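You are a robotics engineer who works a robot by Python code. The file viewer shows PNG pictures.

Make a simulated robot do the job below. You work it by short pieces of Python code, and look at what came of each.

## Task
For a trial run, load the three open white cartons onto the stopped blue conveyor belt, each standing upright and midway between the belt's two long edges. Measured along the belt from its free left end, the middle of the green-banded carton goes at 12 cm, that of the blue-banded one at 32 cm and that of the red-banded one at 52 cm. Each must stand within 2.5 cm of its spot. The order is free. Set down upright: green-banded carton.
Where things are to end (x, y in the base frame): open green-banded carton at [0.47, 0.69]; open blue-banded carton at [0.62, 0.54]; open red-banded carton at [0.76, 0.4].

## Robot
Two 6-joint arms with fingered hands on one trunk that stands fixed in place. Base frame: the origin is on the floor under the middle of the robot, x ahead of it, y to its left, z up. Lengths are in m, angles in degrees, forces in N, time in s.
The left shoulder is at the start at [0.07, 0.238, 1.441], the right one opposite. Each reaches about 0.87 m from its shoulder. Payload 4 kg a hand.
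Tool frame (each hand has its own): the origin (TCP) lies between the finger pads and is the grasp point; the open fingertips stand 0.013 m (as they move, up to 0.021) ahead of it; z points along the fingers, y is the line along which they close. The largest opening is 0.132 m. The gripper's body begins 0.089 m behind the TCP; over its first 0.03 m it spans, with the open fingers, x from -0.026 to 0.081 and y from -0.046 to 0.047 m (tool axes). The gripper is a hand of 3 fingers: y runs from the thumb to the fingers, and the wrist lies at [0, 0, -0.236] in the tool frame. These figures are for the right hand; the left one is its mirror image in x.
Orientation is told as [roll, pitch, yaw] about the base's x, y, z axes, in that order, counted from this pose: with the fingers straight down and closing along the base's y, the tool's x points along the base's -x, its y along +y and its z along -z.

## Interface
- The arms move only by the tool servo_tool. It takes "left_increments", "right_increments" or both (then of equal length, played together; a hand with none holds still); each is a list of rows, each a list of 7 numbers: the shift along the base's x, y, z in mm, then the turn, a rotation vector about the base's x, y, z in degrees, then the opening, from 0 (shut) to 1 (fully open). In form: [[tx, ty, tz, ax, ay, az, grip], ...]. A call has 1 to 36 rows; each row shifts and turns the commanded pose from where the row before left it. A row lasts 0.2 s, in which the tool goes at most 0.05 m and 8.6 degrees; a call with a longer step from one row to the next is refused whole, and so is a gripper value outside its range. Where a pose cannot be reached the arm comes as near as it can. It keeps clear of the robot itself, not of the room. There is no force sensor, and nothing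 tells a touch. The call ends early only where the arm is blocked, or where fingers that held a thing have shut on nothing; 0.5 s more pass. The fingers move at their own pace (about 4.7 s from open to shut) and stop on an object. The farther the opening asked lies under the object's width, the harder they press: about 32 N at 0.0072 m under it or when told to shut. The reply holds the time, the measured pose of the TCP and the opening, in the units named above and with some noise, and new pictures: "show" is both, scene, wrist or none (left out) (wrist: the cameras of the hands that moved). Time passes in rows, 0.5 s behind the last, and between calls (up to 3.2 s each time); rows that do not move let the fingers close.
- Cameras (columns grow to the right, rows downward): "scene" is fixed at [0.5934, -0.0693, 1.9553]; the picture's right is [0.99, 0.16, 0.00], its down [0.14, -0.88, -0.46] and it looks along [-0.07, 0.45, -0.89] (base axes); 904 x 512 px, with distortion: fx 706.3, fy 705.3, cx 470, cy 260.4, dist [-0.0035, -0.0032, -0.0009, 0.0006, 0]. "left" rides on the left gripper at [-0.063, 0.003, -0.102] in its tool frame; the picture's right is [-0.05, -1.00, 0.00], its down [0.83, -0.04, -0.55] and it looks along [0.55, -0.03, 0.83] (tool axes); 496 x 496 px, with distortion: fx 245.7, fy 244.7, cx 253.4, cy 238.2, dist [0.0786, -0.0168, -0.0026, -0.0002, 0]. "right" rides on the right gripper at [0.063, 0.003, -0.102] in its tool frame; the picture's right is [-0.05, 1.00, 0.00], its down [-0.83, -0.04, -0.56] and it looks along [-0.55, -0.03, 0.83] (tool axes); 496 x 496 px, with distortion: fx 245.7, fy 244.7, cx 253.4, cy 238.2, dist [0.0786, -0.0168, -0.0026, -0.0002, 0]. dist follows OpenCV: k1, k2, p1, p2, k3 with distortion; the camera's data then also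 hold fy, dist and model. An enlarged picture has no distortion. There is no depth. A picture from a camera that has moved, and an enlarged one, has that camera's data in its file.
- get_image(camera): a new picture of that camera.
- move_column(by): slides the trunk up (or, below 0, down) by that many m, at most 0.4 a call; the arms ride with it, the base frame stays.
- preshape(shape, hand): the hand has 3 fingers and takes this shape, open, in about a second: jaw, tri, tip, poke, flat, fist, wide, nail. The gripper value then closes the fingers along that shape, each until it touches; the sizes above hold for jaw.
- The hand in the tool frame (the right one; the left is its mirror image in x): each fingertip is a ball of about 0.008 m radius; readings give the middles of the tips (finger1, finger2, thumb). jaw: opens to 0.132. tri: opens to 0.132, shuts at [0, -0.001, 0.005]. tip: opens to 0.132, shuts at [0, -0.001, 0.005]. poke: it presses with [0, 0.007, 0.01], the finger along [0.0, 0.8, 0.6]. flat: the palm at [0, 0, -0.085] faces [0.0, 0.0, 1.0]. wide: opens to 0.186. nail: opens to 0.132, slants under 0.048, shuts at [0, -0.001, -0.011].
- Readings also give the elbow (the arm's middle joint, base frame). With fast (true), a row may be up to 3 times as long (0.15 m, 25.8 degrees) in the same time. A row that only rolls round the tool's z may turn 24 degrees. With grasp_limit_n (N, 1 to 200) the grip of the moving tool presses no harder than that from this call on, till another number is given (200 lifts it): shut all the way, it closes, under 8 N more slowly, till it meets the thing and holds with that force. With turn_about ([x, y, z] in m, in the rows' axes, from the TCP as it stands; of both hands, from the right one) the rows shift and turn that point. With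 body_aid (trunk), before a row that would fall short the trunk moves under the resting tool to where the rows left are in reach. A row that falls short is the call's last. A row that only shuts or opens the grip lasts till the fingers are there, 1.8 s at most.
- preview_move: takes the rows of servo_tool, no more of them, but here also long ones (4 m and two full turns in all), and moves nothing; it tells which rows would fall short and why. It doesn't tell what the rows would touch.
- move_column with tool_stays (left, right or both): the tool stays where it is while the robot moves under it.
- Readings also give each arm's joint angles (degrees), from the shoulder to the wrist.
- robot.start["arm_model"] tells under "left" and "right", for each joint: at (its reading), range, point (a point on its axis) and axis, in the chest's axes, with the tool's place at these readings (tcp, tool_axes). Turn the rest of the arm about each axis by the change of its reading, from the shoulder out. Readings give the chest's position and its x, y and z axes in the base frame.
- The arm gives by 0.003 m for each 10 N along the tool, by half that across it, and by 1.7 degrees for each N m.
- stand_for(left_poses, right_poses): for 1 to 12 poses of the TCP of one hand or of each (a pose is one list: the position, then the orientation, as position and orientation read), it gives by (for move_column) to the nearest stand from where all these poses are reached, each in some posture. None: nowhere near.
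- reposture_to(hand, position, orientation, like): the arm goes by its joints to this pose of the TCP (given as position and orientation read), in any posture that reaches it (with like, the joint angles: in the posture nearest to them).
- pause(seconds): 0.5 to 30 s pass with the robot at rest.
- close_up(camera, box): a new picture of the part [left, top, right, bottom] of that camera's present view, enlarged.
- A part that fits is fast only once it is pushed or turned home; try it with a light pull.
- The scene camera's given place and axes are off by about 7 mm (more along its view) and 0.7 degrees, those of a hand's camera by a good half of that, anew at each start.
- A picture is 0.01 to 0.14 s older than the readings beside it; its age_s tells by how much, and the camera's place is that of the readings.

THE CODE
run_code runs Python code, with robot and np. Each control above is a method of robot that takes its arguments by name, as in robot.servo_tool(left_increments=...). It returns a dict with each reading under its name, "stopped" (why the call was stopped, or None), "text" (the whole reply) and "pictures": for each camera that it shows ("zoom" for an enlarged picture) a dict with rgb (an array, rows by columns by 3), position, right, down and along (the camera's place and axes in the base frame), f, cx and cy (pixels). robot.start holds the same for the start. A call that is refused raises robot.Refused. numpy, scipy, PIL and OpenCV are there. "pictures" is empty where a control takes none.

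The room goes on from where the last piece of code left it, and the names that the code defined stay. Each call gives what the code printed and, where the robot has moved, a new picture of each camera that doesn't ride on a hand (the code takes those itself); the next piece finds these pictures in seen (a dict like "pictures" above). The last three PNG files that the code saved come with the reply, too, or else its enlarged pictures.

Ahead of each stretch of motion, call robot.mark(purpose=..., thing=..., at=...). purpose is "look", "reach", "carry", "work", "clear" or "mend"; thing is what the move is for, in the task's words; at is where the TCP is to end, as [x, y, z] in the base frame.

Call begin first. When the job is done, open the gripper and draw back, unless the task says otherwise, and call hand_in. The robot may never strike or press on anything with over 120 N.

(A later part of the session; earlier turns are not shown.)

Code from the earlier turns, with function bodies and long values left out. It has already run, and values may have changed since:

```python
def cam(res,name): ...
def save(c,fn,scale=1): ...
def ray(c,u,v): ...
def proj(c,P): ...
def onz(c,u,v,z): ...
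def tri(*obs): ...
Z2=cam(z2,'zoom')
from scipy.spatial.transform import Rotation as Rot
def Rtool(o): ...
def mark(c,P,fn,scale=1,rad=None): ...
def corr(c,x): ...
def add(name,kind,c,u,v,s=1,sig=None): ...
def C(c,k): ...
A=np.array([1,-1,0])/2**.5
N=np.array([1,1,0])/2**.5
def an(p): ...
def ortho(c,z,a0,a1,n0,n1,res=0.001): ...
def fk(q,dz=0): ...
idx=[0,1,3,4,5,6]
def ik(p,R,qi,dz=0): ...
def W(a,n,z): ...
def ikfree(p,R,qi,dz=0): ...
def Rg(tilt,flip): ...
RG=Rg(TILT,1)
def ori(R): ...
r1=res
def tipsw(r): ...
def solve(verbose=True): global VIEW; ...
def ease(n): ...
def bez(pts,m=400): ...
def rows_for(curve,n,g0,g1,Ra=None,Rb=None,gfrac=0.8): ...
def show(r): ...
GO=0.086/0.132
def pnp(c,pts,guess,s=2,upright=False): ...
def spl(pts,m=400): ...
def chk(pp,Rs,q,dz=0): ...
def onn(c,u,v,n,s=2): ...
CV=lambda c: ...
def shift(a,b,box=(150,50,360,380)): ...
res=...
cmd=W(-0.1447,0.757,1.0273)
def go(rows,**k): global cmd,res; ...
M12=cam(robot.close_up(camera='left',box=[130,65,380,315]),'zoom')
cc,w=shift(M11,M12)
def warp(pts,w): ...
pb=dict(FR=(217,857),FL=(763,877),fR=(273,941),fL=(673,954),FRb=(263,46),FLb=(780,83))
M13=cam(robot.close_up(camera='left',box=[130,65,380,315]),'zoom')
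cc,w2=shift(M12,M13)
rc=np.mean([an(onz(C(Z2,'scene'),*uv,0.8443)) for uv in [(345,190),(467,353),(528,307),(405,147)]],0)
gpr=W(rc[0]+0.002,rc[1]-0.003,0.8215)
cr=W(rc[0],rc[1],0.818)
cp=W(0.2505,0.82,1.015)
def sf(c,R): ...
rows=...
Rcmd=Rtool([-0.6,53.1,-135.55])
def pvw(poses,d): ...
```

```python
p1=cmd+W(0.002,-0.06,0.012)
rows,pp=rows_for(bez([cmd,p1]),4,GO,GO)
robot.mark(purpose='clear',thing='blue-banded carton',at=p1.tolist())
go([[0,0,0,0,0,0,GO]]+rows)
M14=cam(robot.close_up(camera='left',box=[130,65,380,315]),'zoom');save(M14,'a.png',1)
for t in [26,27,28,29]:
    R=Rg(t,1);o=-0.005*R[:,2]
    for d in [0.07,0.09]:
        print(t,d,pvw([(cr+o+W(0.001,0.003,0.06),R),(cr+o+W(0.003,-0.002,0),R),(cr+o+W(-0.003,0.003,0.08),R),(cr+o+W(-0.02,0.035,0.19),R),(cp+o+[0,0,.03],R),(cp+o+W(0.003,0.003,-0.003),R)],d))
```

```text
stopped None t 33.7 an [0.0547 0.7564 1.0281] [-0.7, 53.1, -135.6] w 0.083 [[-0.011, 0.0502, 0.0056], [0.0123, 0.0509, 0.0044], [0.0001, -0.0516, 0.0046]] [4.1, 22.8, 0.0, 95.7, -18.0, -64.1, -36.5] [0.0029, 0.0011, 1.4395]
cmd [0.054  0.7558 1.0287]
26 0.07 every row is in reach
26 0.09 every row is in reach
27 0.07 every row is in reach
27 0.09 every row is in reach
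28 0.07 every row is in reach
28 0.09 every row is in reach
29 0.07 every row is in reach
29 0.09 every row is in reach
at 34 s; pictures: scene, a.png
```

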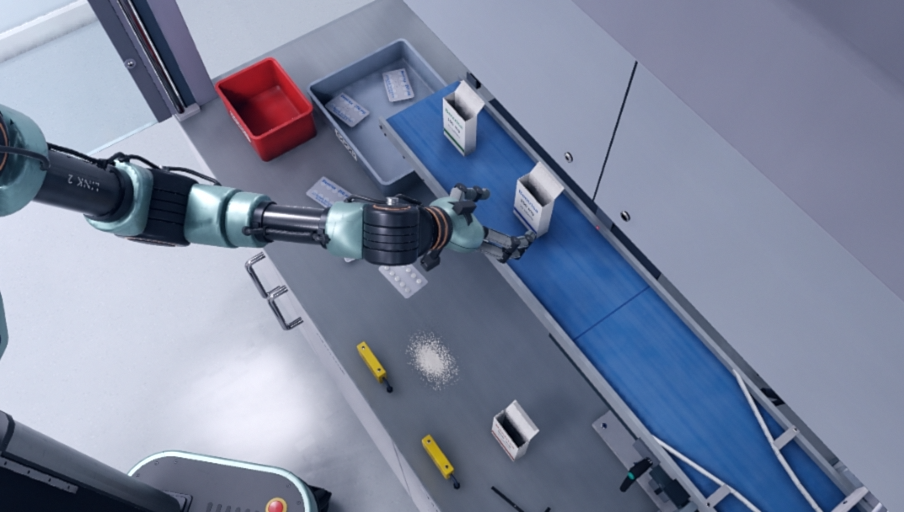

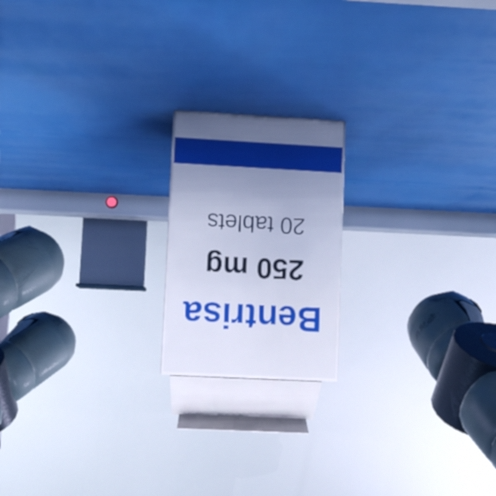

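```python
Rcmd=Rot.from_rotvec(np.radians([-0.0016,0.4242,0.0001])).as_matrix()@(RG@Rtool(r1['left_orientation']).T)@RG;print(ori(Rcmd))
RR=Rg(28.5,1);DZ=0.075
gpr=W(rc[0]+0.0012,rc[1],0.8165)-0.005*RR[:,2]
hov=gpr+W(0,0.001,0.05+DZ)
cv=spl([cmd,W(0.17,0.675,1.01),hov])
rows,pp=rows_for(cv,13,GO,GO,Rcmd,RR)
tx=robot.preview_move(left_increments=rows)['text'];print(tx)
if tx.startswith('every row'):
    robot.mark(purpose='reach',thing='red-banded carton',at=gpr.tolist())
    go(rows);Rcmd=RR
    if res['stopped'] is None and np.linalg.norm(np.array(res['left_position'])-cmd)<0.004:
        res=robot.move_column(by=-DZ);show(res);cmd=cmd-[0,0,DZ]
    L5=cam(robot.get_image(camera='left'),'left')
    M15=cam(robot.close_up(camera='left',box=[165,70,345,250]),'zoom');save(M15,'a.png',2)
    T6=cam(robot.close_up(camera='scene',box=[465,385,565,485]),'zoom');mark(C(T6,'scene'),tipsw(res),'b.png',1,0.008)
```

```text
[  -0.4965   52.9979 -135.3972]
every row is in reach
left fingertips at the last pose, as now bent (base frame): [[0.662, 0.185, 0.936], [0.678, 0.199, 0.947], [0.597, 0.264, 0.942]]
stopped None t 37.3 an [0.2877 0.6059 0.9456] [-0.3, 28.6, -135.3] w 0.083 [[-0.012, 0.0507, 0.0056], [0.0123, 0.0509, 0.0044], [0.0001, -0.0516, 0.0046]] [25.6, -11.2, 0.0, 66.6, -32.4, -74.1, -38.1] [0.0051, -0.0002, 1.4404]
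cmd [0.2875 0.6069 0.9459]
stopped None t 38.8 an [0.2869 0.6071 0.8701] [-0.3, 28.6, -135.3] w 0.083 [[-0.012, 0.0507, 0.0056], [0.0123, 0.0509, 0.0044], [0.0001, -0.0516, 0.0046]] [25.7, -11.1, 0.0, 66.5, -32.3, -74.1, -38.1] [0.0047, -0.0008, 1.3658]
at 39 s; pictures: scene, a.png, b.png
```

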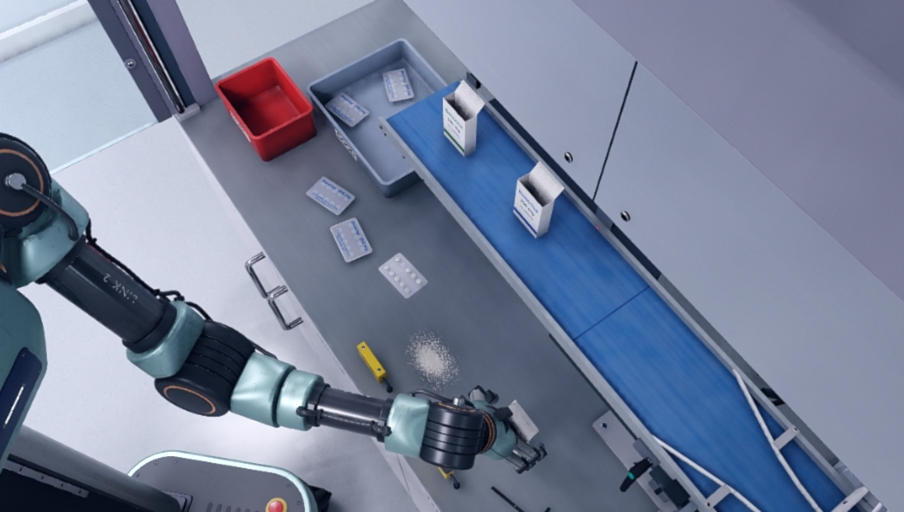

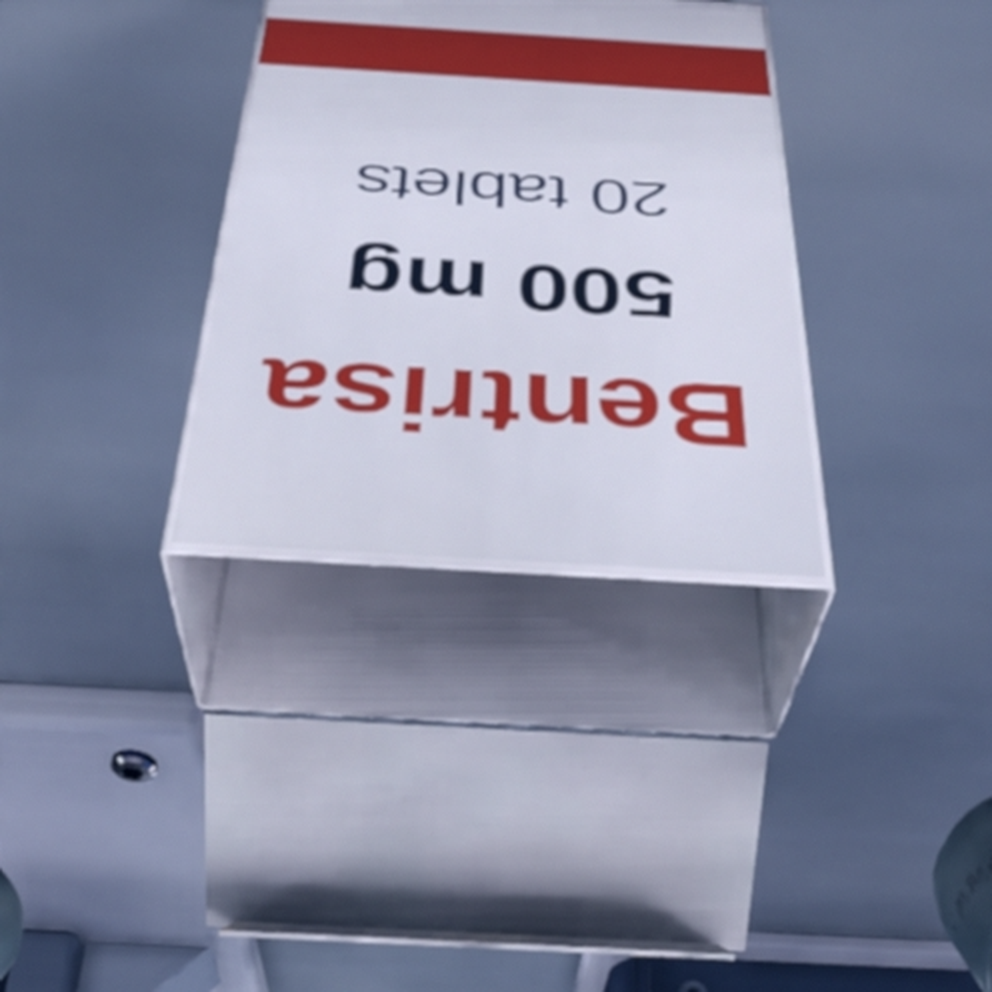

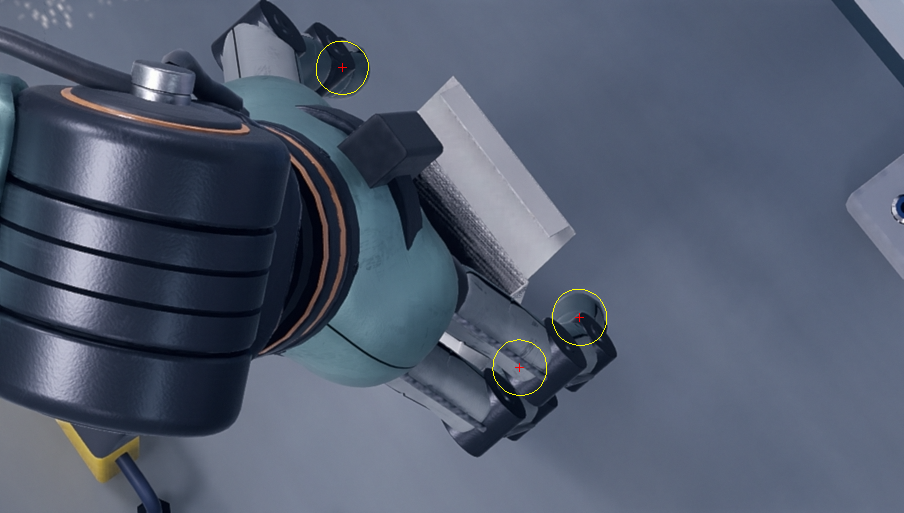

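```python
pr=dict(FR=(161,551),FL=(836,588),BR=(199,711),BL=(777,740),fR=(206,924),fL=(746,950))
print(pnp(M15,pr,[0.286,0.608,0.75]));print(pnp(M15,pr,[0.286,0.608,0.75],upright=True))
for n,uv in dict(FL=(345,190),FR=(467,353),BR=(528,307),BL=(405,147),fL=(453,101),fR=(576,258)).items():
    b=pr[n];p,e=tri((C(Z2,'scene'),*uv),(C(M15,'left'),(b[0]+.5)/2-.5,(b[1]+.5)/2-.5));print(n,an(p),np.round(e,4))
print([an(t) for t in tipsw(res)], an(cmd))
F3=cam(robot.close_up(camera='left',box=[110,150,390,290]),'zoom');mark(C(F3,'left'),tipsw(res),'a.png',3,0.008)
```

```text
(array([ 0.2865,  0.6085,  0.7509, -0.2548,  0.141 ,  0.2183]), np.float64(0.8645750638447496))
(array([ 0.2867,  0.609 ,  0.7509, -0.0115,  0.0104,  0.0968]), np.float64(0.8826120918942711))
FL [0.2559 0.5964 0.8455] [0.0002 0.0002]
FR [0.3173 0.5962 0.8458] [0.0001 0.0001]
BR [0.3172 0.6197 0.8461] [0. 0.]
BL [0.2561 0.6194 0.8461] [0.0001 0.0001]
fL [0.2566 0.6365 0.8626] [0.0002 0.0002]
fR [0.3165 0.6369 0.8624] [0.0002 0.0002]
[array([0.3375, 0.5991, 0.8592]), array([0.3378, 0.6198, 0.8719]), array([0.2353, 0.6095, 0.8663])] [0.2875 0.6069 0.8709]
at 39 s; pictures: a.png
```

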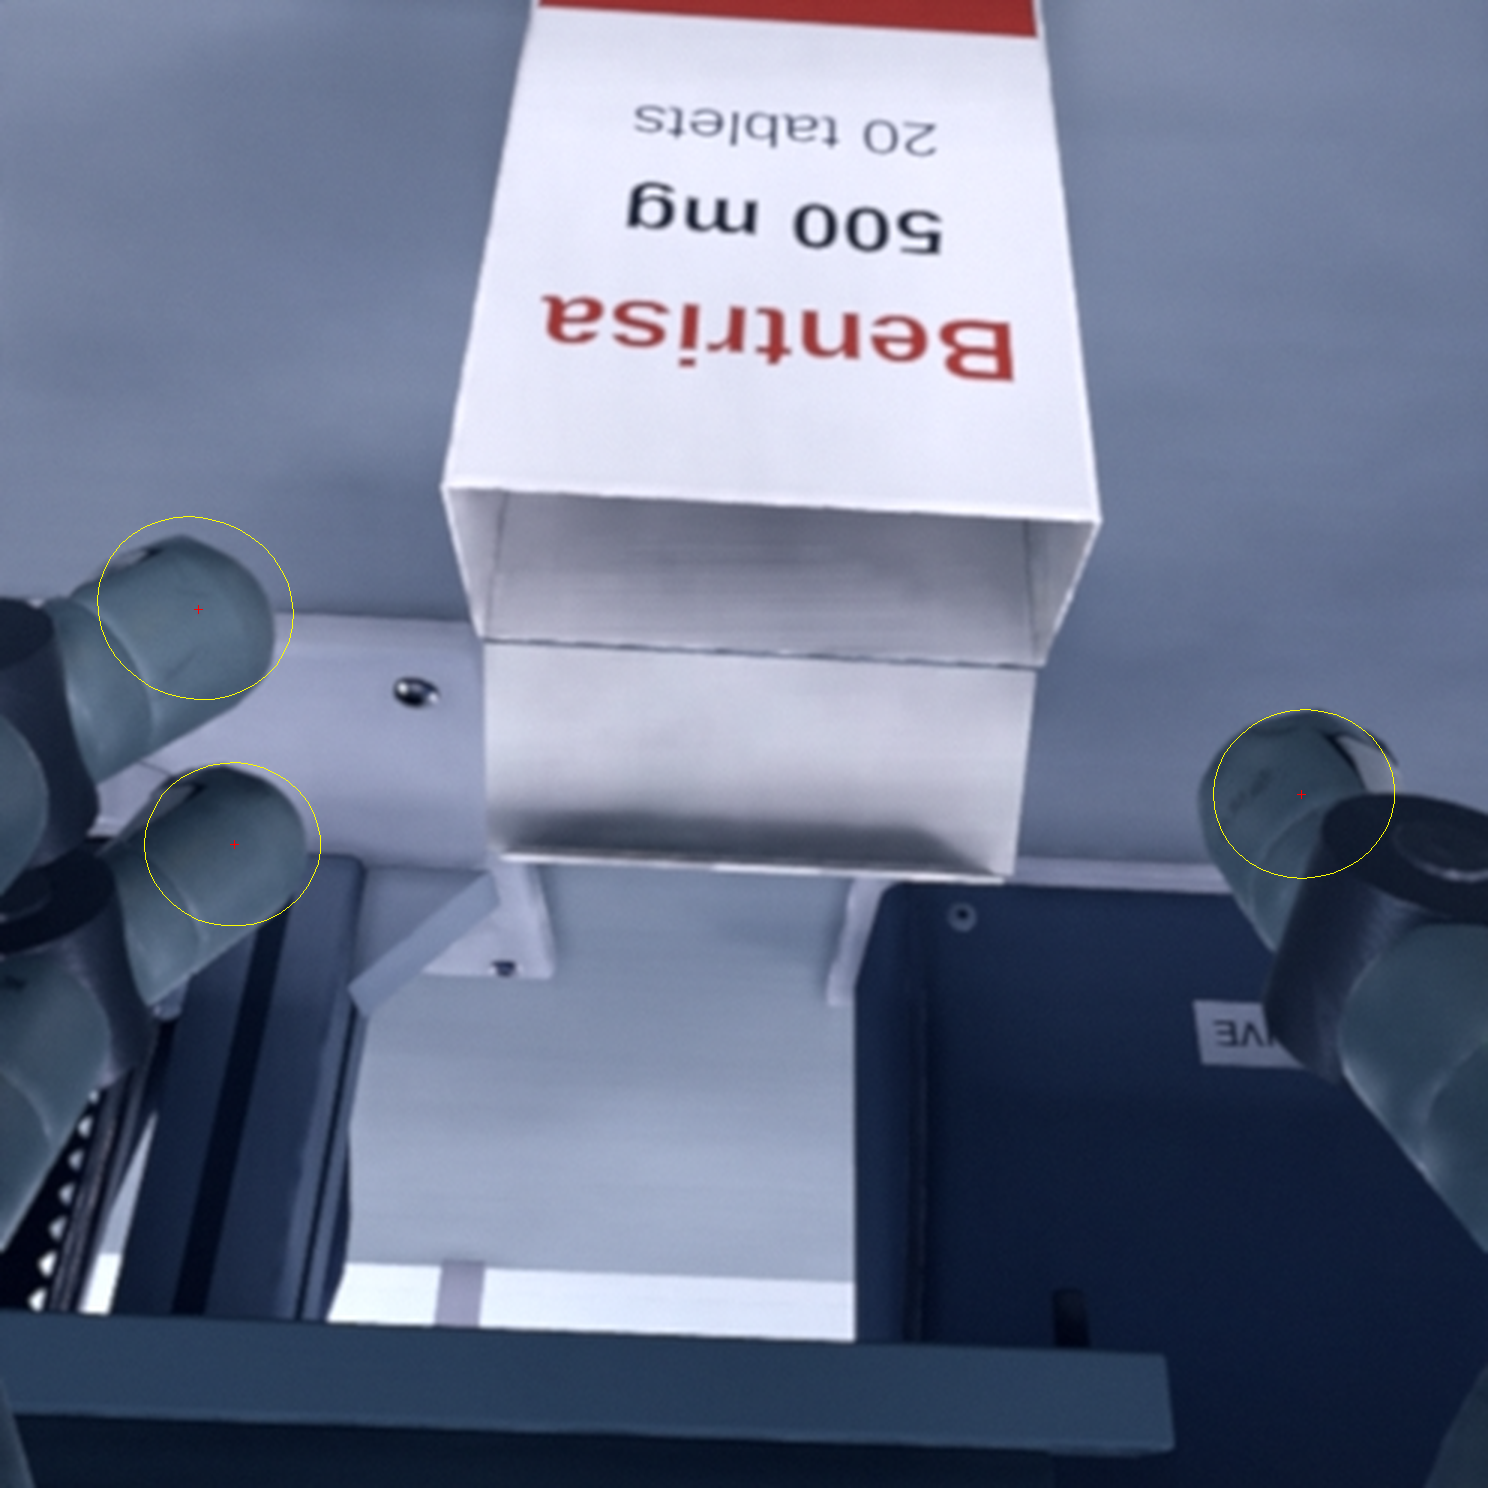

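```python
gpr=W(0.2882,0.6062,0.8205)
rows,pp=rows_for(bez([cmd,gpr]),6,GO,0.58)
tx=robot.preview_move(left_increments=rows)['text'];print(tx)
if tx.startswith('every row'):
    robot.mark(purpose='reach',thing='red-banded carton',at=gpr.tolist())
    go(rows)
print([an(t) for t in tipsw(res)])
M16=cam(robot.close_up(camera='left',box=[110,110,400,400]),'zoom');save(M16,'a.png',2)
T7=cam(robot.close_up(camera='scene',box=[470,395,560,485]),'zoom');save(T7,'b.png')
```

```text
every row is in reach
left fingertips at the last pose, as now bent (base frame): [[0.662, 0.183, 0.81], [0.677, 0.198, 0.822], [0.597, 0.263, 0.817]]
stopped None t 40.4 an [0.2885 0.6053 0.8213] [-0.3, 28.6, -135.3] w 0.0764 [[-0.0125, 0.0457, 0.0045], [0.0122, 0.0464, 0.0048], [0.0007, -0.0469, 0.0038]] [27.5, -10.2, 0.0, 54.6, -33.3, -65.5, -32.5] [0.0045, -0.0007, 1.3658]
cmd [0.2882 0.6062 0.8205]
[array([0.3341, 0.5963, 0.8112]), array([0.3349, 0.6182, 0.8227]), array([0.2416, 0.6078, 0.8185])]
at 40 s; pictures: scene, a.png, b.png
```

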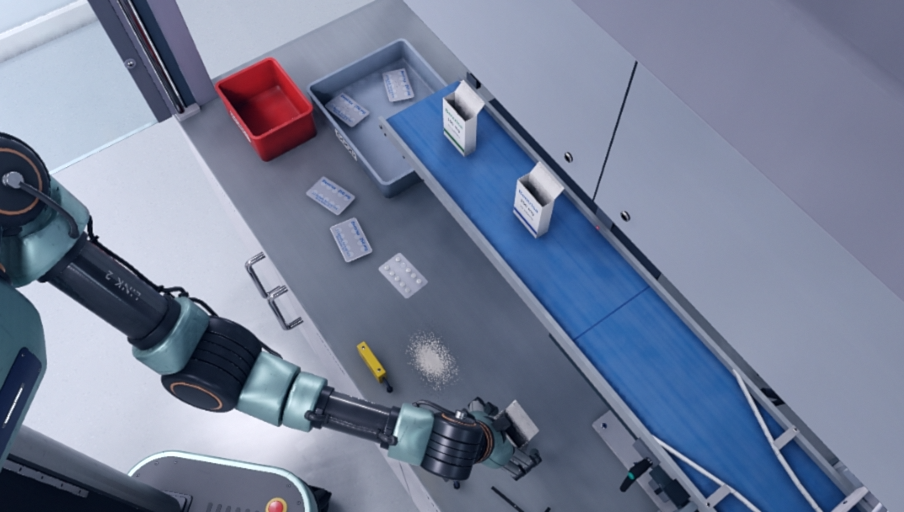

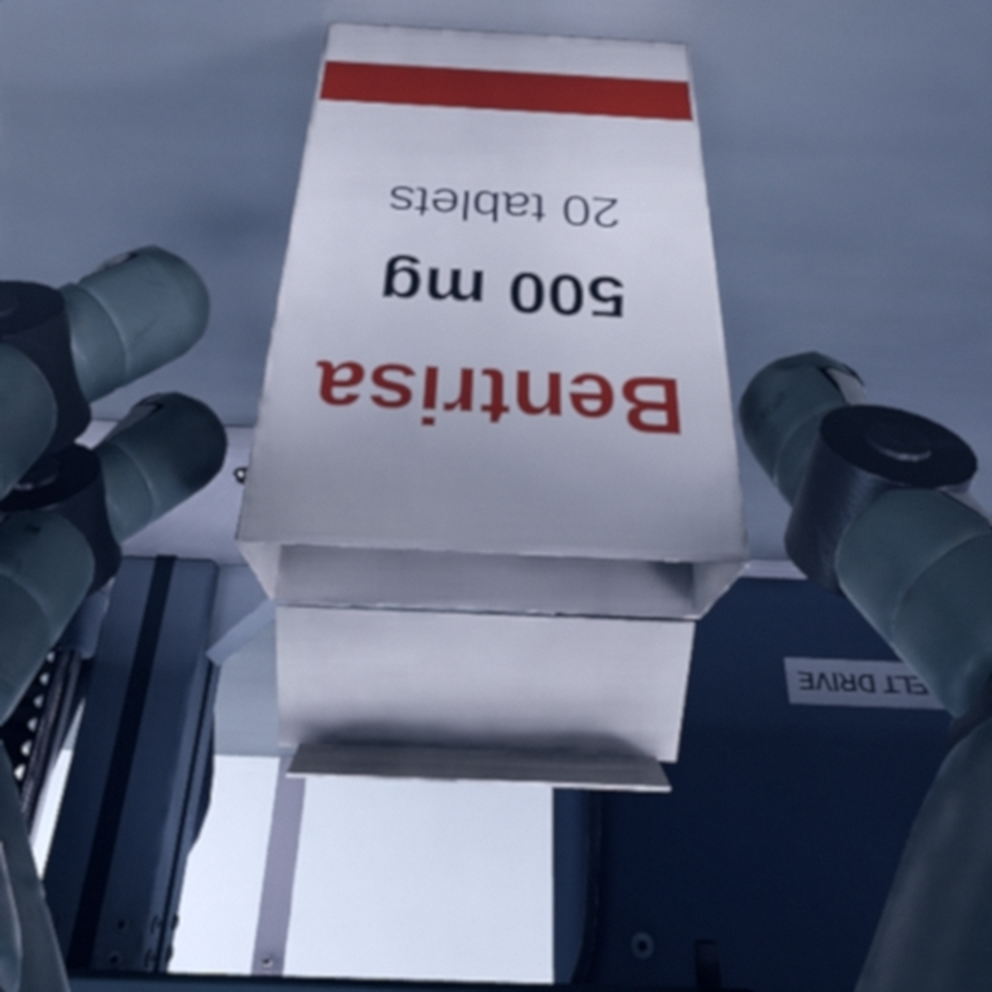

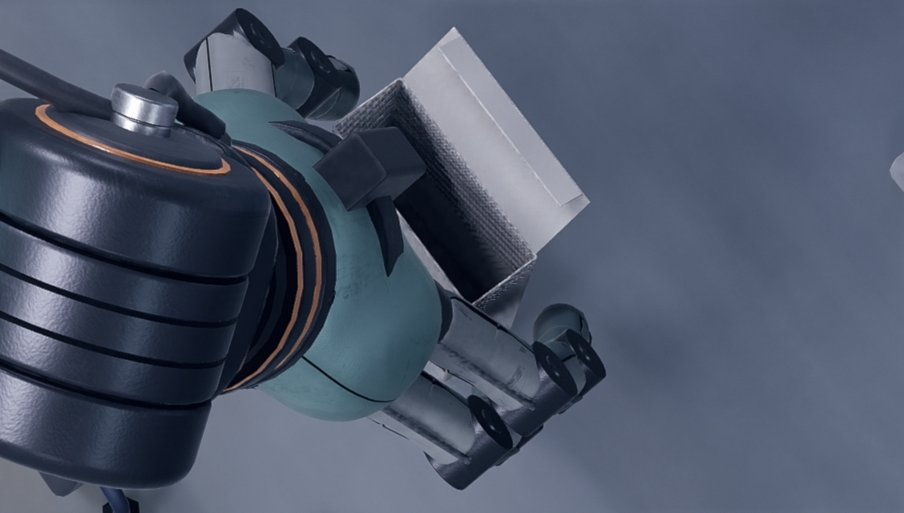

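```python
pr=dict(FR=(236,539),FL=(749,563),BR=(272,601),BL=(701,620),fR=(279,746),fL=(677,762),FRb=(330,24),FLb=(687,42))
print(pnp(M16,pr,[0.286,0.608,0.75]));print(pnp(M16,pr,[0.286,0.608,0.75],upright=True))
for n,uv in dict(FL=(345,190),FR=(467,353),BR=(528,307),BL=(405,147),FRb=(446,419)).items():
    b=pr[n];p,e=tri((C(Z2,'scene'),*uv),(C(M16,'left'),(b[0]+.5)/2-.5,(b[1]+.5)/2-.5));print(n,an(p),np.round(e,4))
Rm=Rtool(res['left_orientation'])
print('cam in tool',Rm.T@(M16['position']-res['left_position']))
print([an(np.array(res['left_position'])+Rm@t) for t in [[-0.012,0.036,0.005],[0.012,0.036,0.005],[0,-0.039,0.004]]])
```

```text
(array([0.2858, 0.6088, 0.7501, 0.1128, 0.1985, 0.4244]), np.float64(0.4471311410664154))
(array([0.286 , 0.6088, 0.7501, 0.0201, 0.055 , 0.2197]), np.float64(0.5226077038931669))
FL [0.2555 0.5966 0.8442] [0. 0.]
FR [0.3169 0.5967 0.8439] [0. 0.]
BR [0.3168 0.6202 0.8442] [0.0001 0.0001]
BL [0.2555 0.6197 0.8446] [0.0003 0.0003]
FRb [0.3168 0.5968 0.7503] [0.0004 0.0004]
cam in tool [-0.0641  0.0024 -0.1007]
[array([0.3244, 0.597 , 0.811 ]), array([0.3245, 0.6181, 0.8225]), array([0.2495, 0.6073, 0.818 ])]
at 40 s; pictures: none, as the robot has not moved
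```

```python
d=W(-0.001,0.0010,0)
go([[*(d*1000).tolist(),0,0,0,0.54]])
nn=an(res['left_position'])[1]
if 0.6056<nn<0.6076:
    go([[0,0,0,0,0,0,0.0]],grasp_limit_n=4)
print([an(t) for t in tipsw(res)])
M17=cam(robot.close_up(camera='left',box=[110,110,400,400]),'zoom');save(M17,'a.png',2)
T8=cam(robot.close_up(camera='scene',box=[470,395,560,485]),'zoom');save(T8,'b.png')
```

```text
stopped None t 41.0 an [0.2879 0.6073 0.8195] [-0.3, 28.6, -135.3] w 0.07 [[-0.0118, 0.0431, 0.0046], [0.0113, 0.0429, 0.0052], [-0.0004, -0.0441, 0.0041]] [27.4, -10.0, 0.0, 54.7, -33.0, -65.4, -32.6] [0.0046, -0.0006, 1.3658]
cmd [0.2872 0.6072 0.8205]
stopped None t 42.2 an [0.2879 0.6072 0.8195] [-0.3, 28.6, -135.3] w 0.0582 [[-0.0122, 0.0373, 0.0052], [0.0116, 0.0374, 0.0049], [-0.0005, -0.0381, 0.0036]] [27.4, -10.0, 0.0, 54.7, -33.1, -65.4, -32.6] [0.0046, -0.0007, 1.3658]
cmd [0.2872 0.6072 0.8205]
[array([0.3251, 0.5989, 0.8089]), array([0.3253, 0.6196, 0.8206]), array([0.2498, 0.6086, 0.8163])]
at 42 s; pictures: scene, a.png, b.png
```

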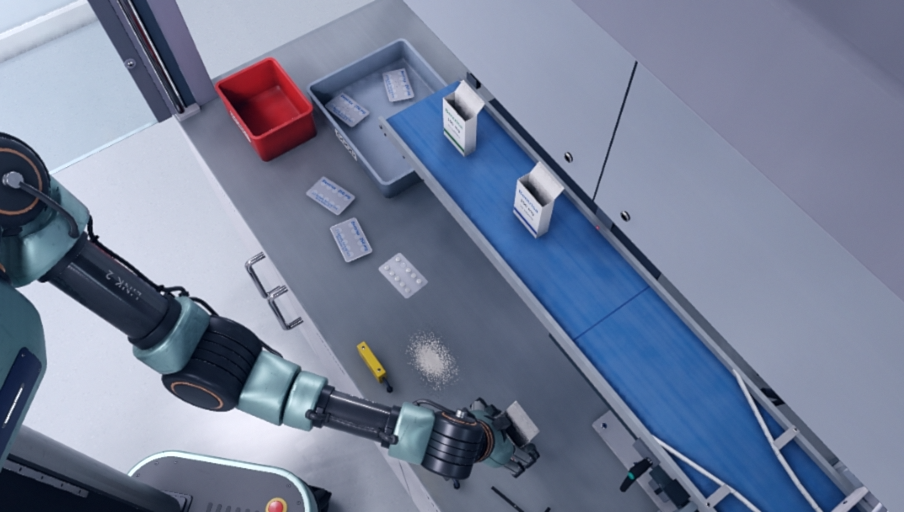

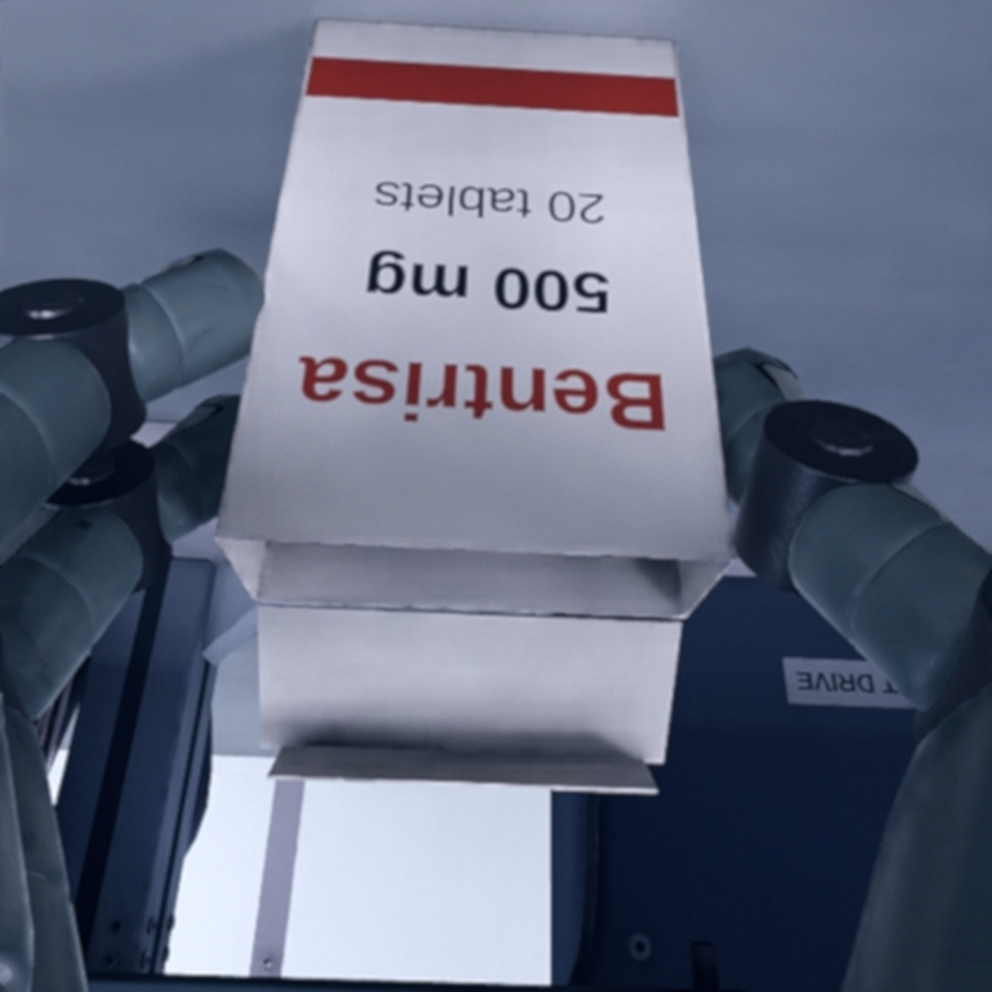

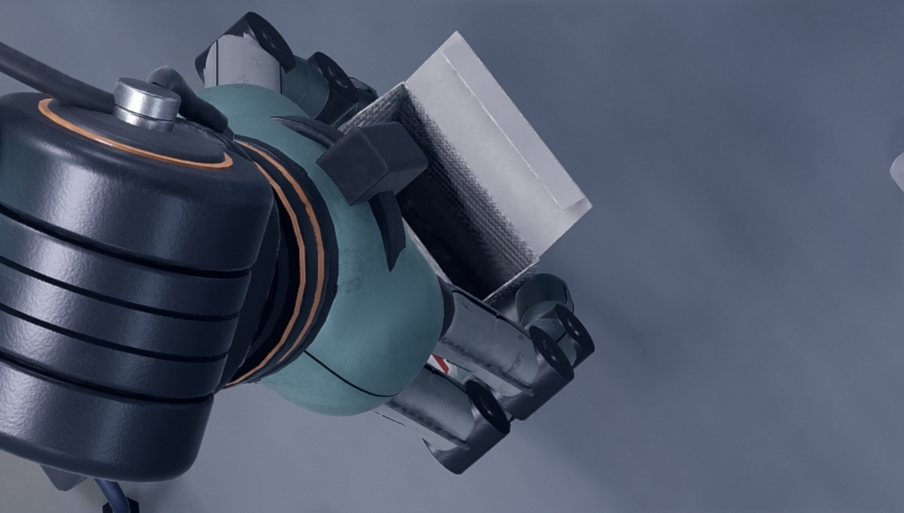

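```python
pr=dict(FR=(216,537),FL=(732,561),BR=(253,602),BL=(686,620),fR=(261,747),fL=(664,764),FRb=(316,19),FLb=(673,40))
xr,e=pnp(M17,pr,[0.286,0.608,0.75]);print(xr,e,xr[:3]-an(res['left_position']))
cv=spl([cmd,W(0.284,0.612,0.90),W(0.273,0.642,1.005),W(0.26,0.716,1.056),W(0.253,0.786,1.052),W(0.2505,0.8185,1.028)])
rows,pp=rows_for(cv,20,0,0)
tx=robot.preview_move(left_increments=rows+[[0,0,-13,0,0,0,0]])['text'];print(tx)
chk(pp[::4],RR,res['left_joint angles'],-DZ)
if tx.startswith('every row'):
    robot.mark(purpose='carry',thing='red-banded carton',at=W(0.2505,0.8185,1.017).tolist())
    go(rows)
    M18=cam(robot.close_up(camera='left',box=[110,110,400,400]),'zoom');save(M18,'a.png',2)
    cc,w=shift(M17,M18,(168,22,330,240));print(cc,w)
    print(pnp(M18,warp(pr,w),[0.25,0.82,0.95]))
```

```text
[ 0.2878  0.6097  0.7499  0.2651 -0.0109  0.055 ] 0.6690094574018725 [-0.0001  0.0025 -0.0696]
every row is in reach
left fingertips at the last pose, as now bent (base frame): [[0.776, 0.37, 1.005], [0.791, 0.384, 1.016], [0.73, 0.43, 1.011]]
[0.2872 0.6072 0.8205] [ 29 -10  53 -33 -65 -32] 0.0
[0.2858 0.6092 0.8616] [ 27 -10  63 -31 -72 -37] 0.0
[0.2792 0.6215 0.9586] [ 29 -10  78 -30 -87 -45] 0.0
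[0.2635 0.6911 1.0467] [ 40  -2  76 -21 -95 -50] 0.0
[0.253  0.7855 1.0522] [ 54   7  52 -14 -84 -51] 0.0
[0.2505 0.8185 1.028 ] [ 62   8  33 -14 -72 -50] 0.0
stopped None t 47.2 an [0.2507 0.8195 1.0289] [-0.1, 28.5, -134.9] w 0.0581 [[-0.0122, 0.0373, 0.0052], [0.0116, 0.0374, 0.0049], [-0.0005, -0.0381, 0.0036]] [58.8, 8.2, 0.0, 38.3, -13.8, -75.0, -50.0] [0.0046, 0.0003, 1.366]
cmd [0.2505 0.8185 1.028 ]
0.9645164230028075 [[ 1.003   0.0024 -0.6309]
 [-0.0006  1.0058 -0.0054]]
(array([ 0.2515,  0.8211,  0.9582,  0.2404, -0.1563,  0.4704]), np.float64(0.8011084851935423))
at 47 s; pictures: scene, a.png
```

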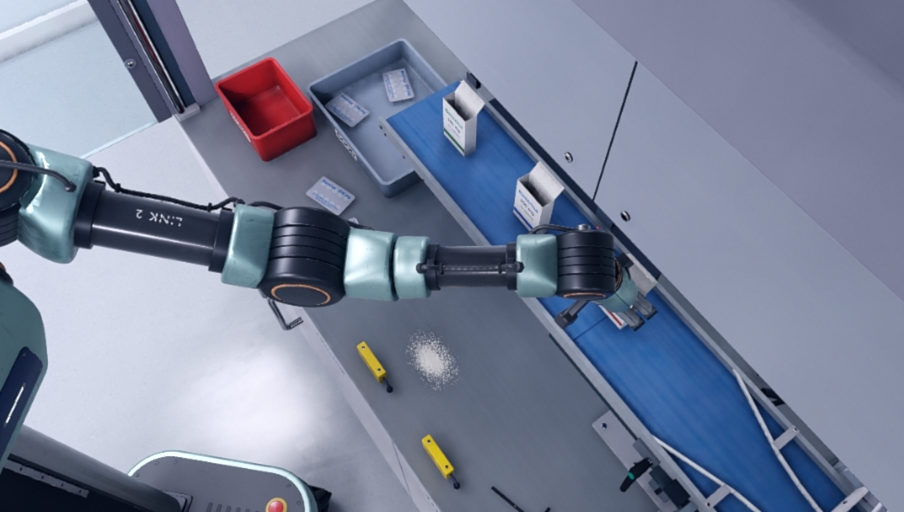

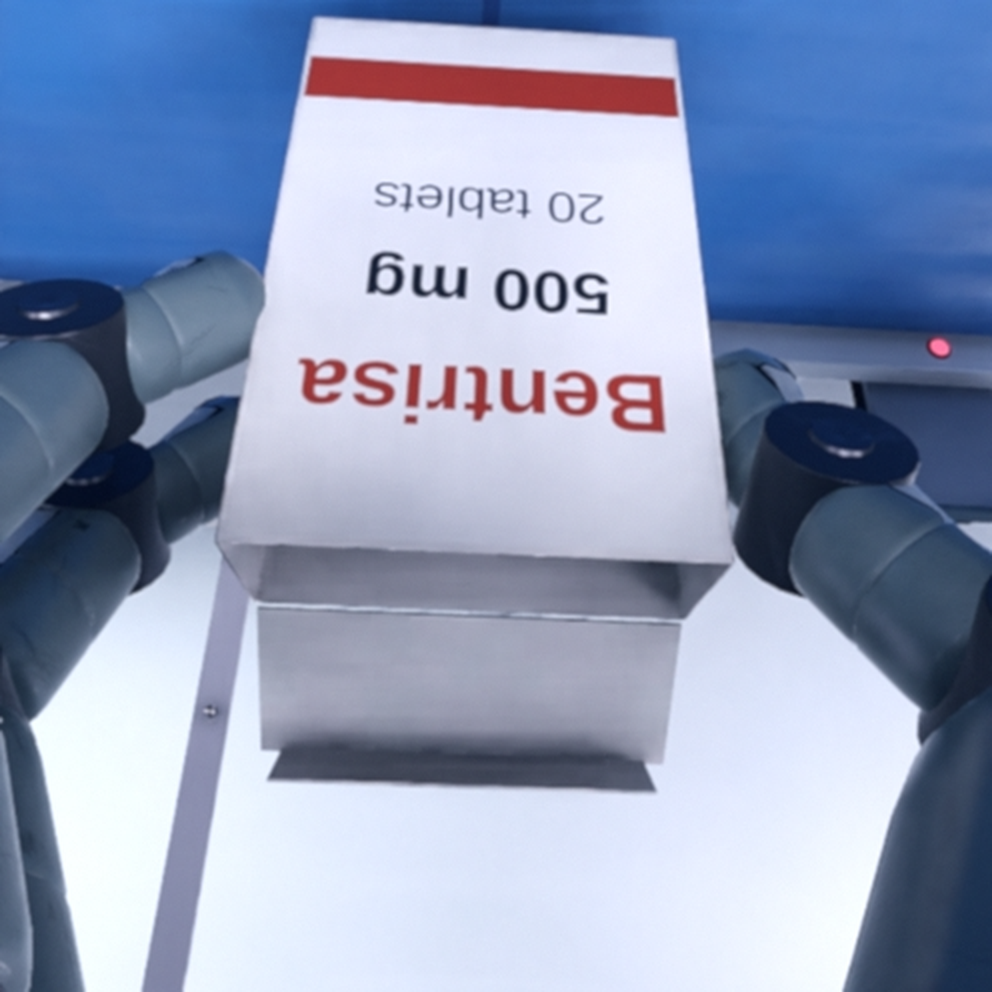

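```python
rows,pp=rows_for(bez([cmd,cmd+W(0,-0.0005,-0.0108)]),4,0,0)
go(rows)
M19=cam(robot.close_up(camera='left',box=[110,110,400,400]),'zoom');save(M19,'a.png',2)
cc,w2=shift(M18,M19,(168,22,330,240));print(cc,w2)
print(pnp(M19,warp(warp(pr,w),w2),[0.25,0.82,0.95]))
pend=cmd+W(-0.005,-0.13,0.075)
rows,pp=rows_for(bez([cmd,pend]),8,GO,GO)
print(robot.preview_move(left_increments=rows)['text'])
```

```text
stopped None t 48.1 an [0.2515 0.8179 1.0172] [-0.1, 28.5, -134.9] w 0.0581 [[-0.0122, 0.0373, 0.0052], [0.0116, 0.0374, 0.0049], [-0.0005, -0.0381, 0.0036]] [58.4, 8.1, 0.0, 37.2, -14.0, -73.5, -49.5] [0.0046, 0.0002, 1.3659]
cmd [0.2505 0.818  1.0172]
0.9920259713212155 [[ 1.0002 -0.0009  0.1407]
 [ 0.0004  1.0017 -0.1888]]
(array([ 0.2502,  0.8197,  0.9491,  0.3332, -0.0692,  0.4419]), np.float64(0.853689086532054))
every row is in reach
left fingertips at the last pose, as now bent (base frame): [[0.68, 0.281, 1.082], [0.695, 0.296, 1.093], [0.634, 0.341, 1.088]]
at 48 s; pictures: scene, a.png
```

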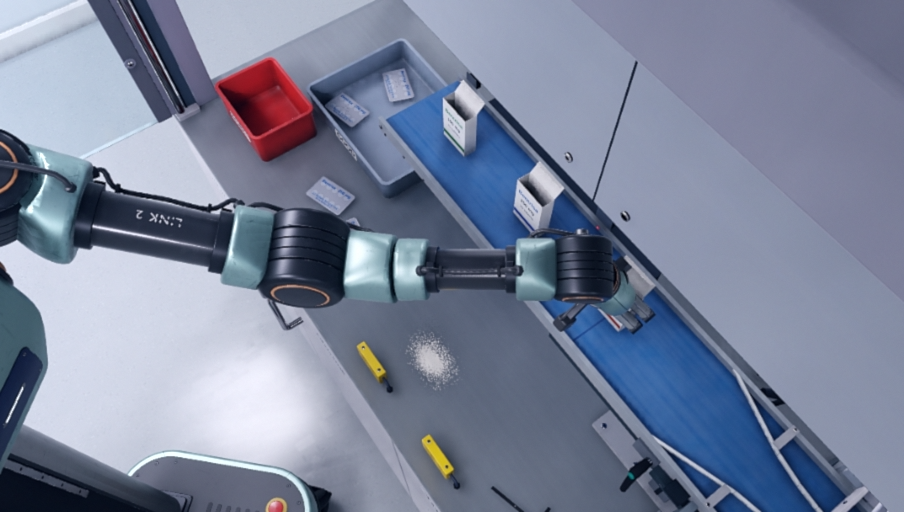

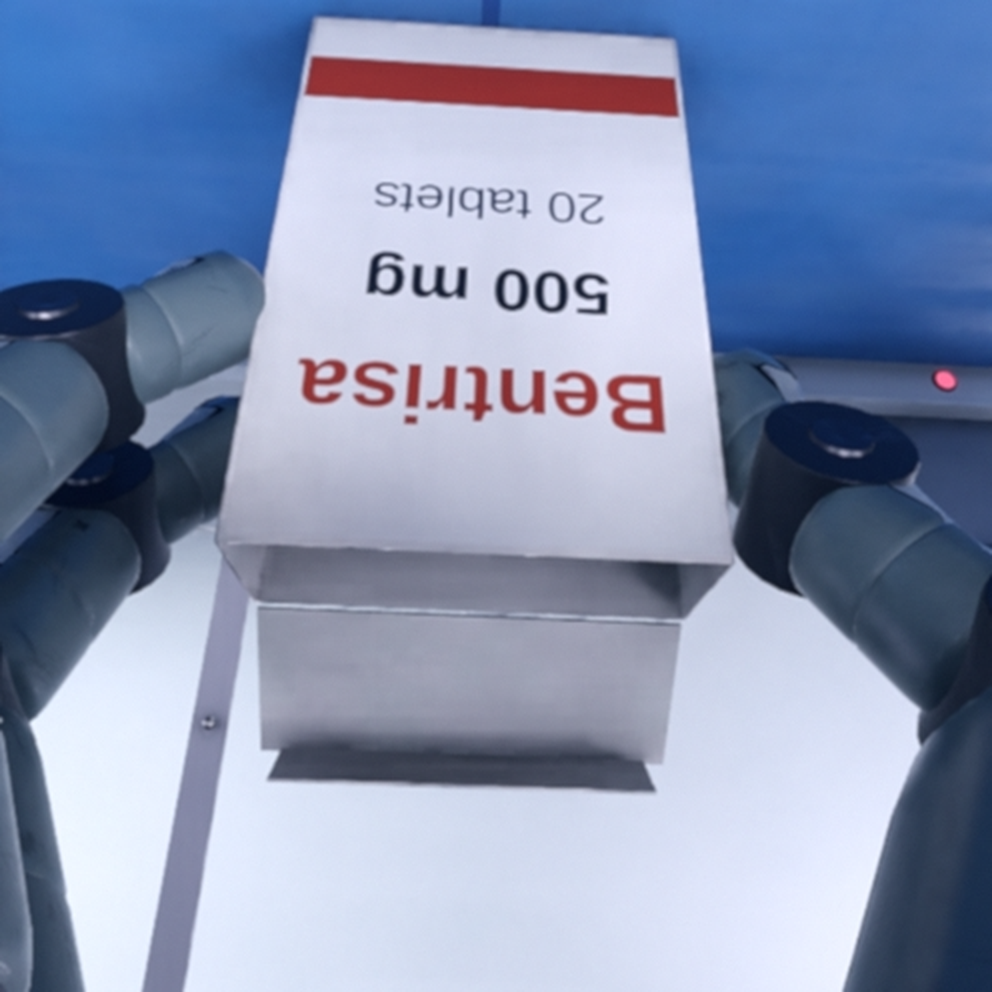

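```python
go([[0,0,-1.0,0,0,0,0]])
pend=cmd+W(-0.005,-0.14,0.076)
rows,pp=rows_for(bez([cmd,pend]),9,GO,1.0)
robot.mark(purpose='clear',thing='red-banded carton',at=pend.tolist())
go([[0,0,0,0,0,0,GO]]+rows)
FA=cam(robot.close_up(camera='scene',box=[420,70,505,160]),'zoom');save(FA,'a.png')
FB=cam(robot.close_up(camera='scene',box=[495,152,585,242]),'zoom');save(FB,'b.png')
FC=cam(robot.close_up(camera='scene',box=[580,248,675,340]),'zoom');save(FC,'c.png')
```

```text
stopped None t 48.5 an [0.2515 0.8183 1.0167] [-0.1, 28.5, -134.9] w 0.0581 [[-0.0122, 0.0373, 0.0052], [0.0116, 0.0374, 0.0049], [-0.0005, -0.0381, 0.0036]] [58.7, 8.1, 0.0, 36.5, -14.1, -73.1, -49.4] [0.0041, -0.0, 1.366]
cmd [0.2505 0.818  1.0162]
stopped None t 52.5 an [0.2451 0.6783 1.0914] [-0.1, 28.5, -134.9] w 0.1319 [[-0.0123, 0.0735, 0.0064], [0.012, 0.0734, 0.0043], [0.0002, -0.0746, 0.0045]] [39.7, -2.1, 0.0, 86.8, -22.6, -104.5, -53.8] [0.0041, -0.0001, 1.366]
cmd [0.2455 0.678  1.0922]
at 53 s; pictures: scene, a.png, b.png, c.png
```

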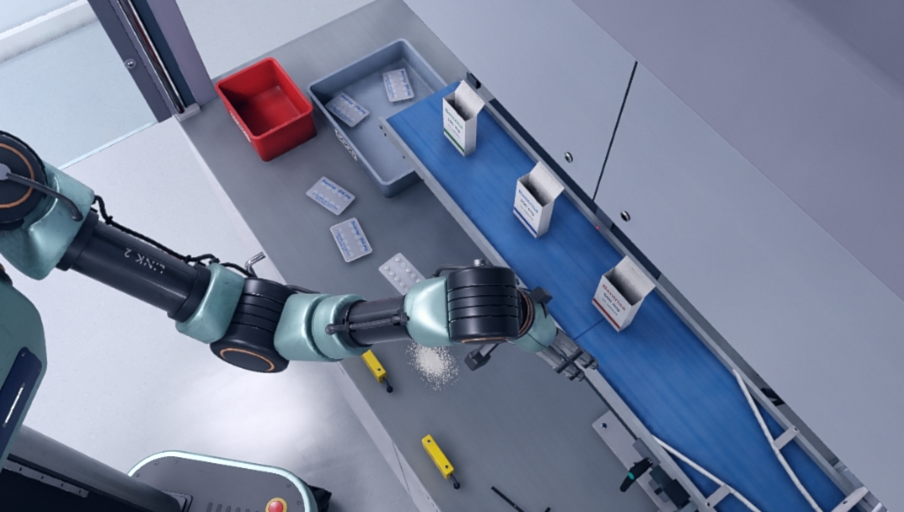

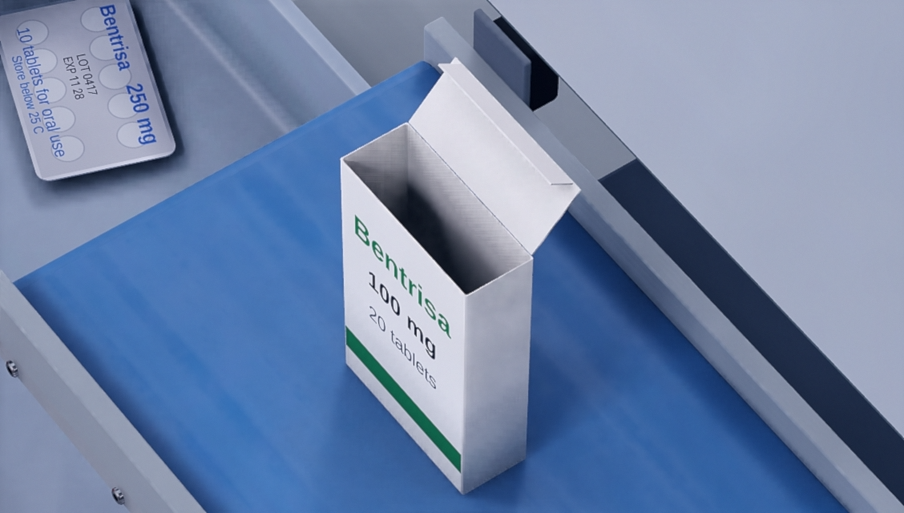

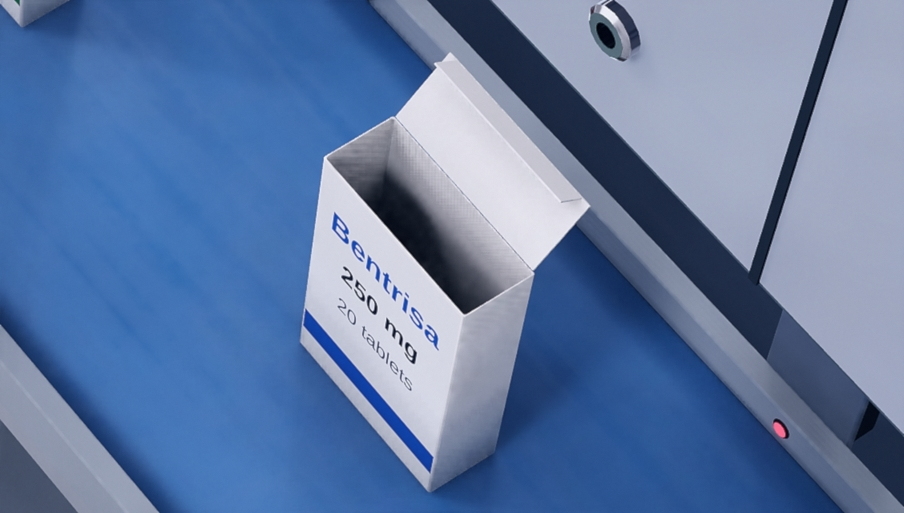

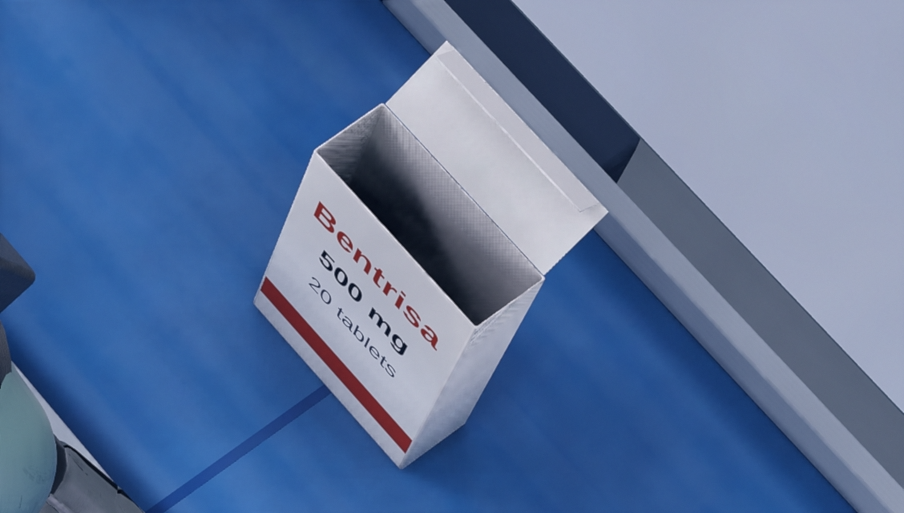

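```python
for k,c,bot,top,goal in [('green',FA,[(346,363),(526,458)],[(341,159),(533,258)],(0.47,0.69)),('blue',FB,[(300,342),(495,451)],[(324,157),(534,273)],(0.62,0.54)),('red',FC,[(253,302),(466,422)],[(314,150),(545,278)],(0.76,0.40))]:
    b=np.mean([onz(C(c,'scene'),*u,0.948) for u in bot],0);t=np.mean([onz(C(c,'scene'),*u,1.042) for u in top],0)
    print(k,b[:2],t[:2],'along cm',round((b@A+0.269)*100,1),'off mid mm',round((b@N-0.82)*1000,1),'to given mm',round(np.linalg.norm(b[:2]-goal)*1000,1))
```

```text
green [0.4743 0.6853] [0.4744 0.6857] along cm 12.0 off mid mm -0.0 to given mm 6.4
blue [0.6152 0.5448] [0.6151 0.5453] along cm 31.9 off mid mm 0.2 to given mm 6.8
red [0.7565 0.4023] [0.7564 0.4028] along cm 51.9 off mid mm -0.6 to given mm 4.2
at 53 s; pictures: none, as the robot has not moved
```

Request:
hand_in()

```text
Handed in.
```

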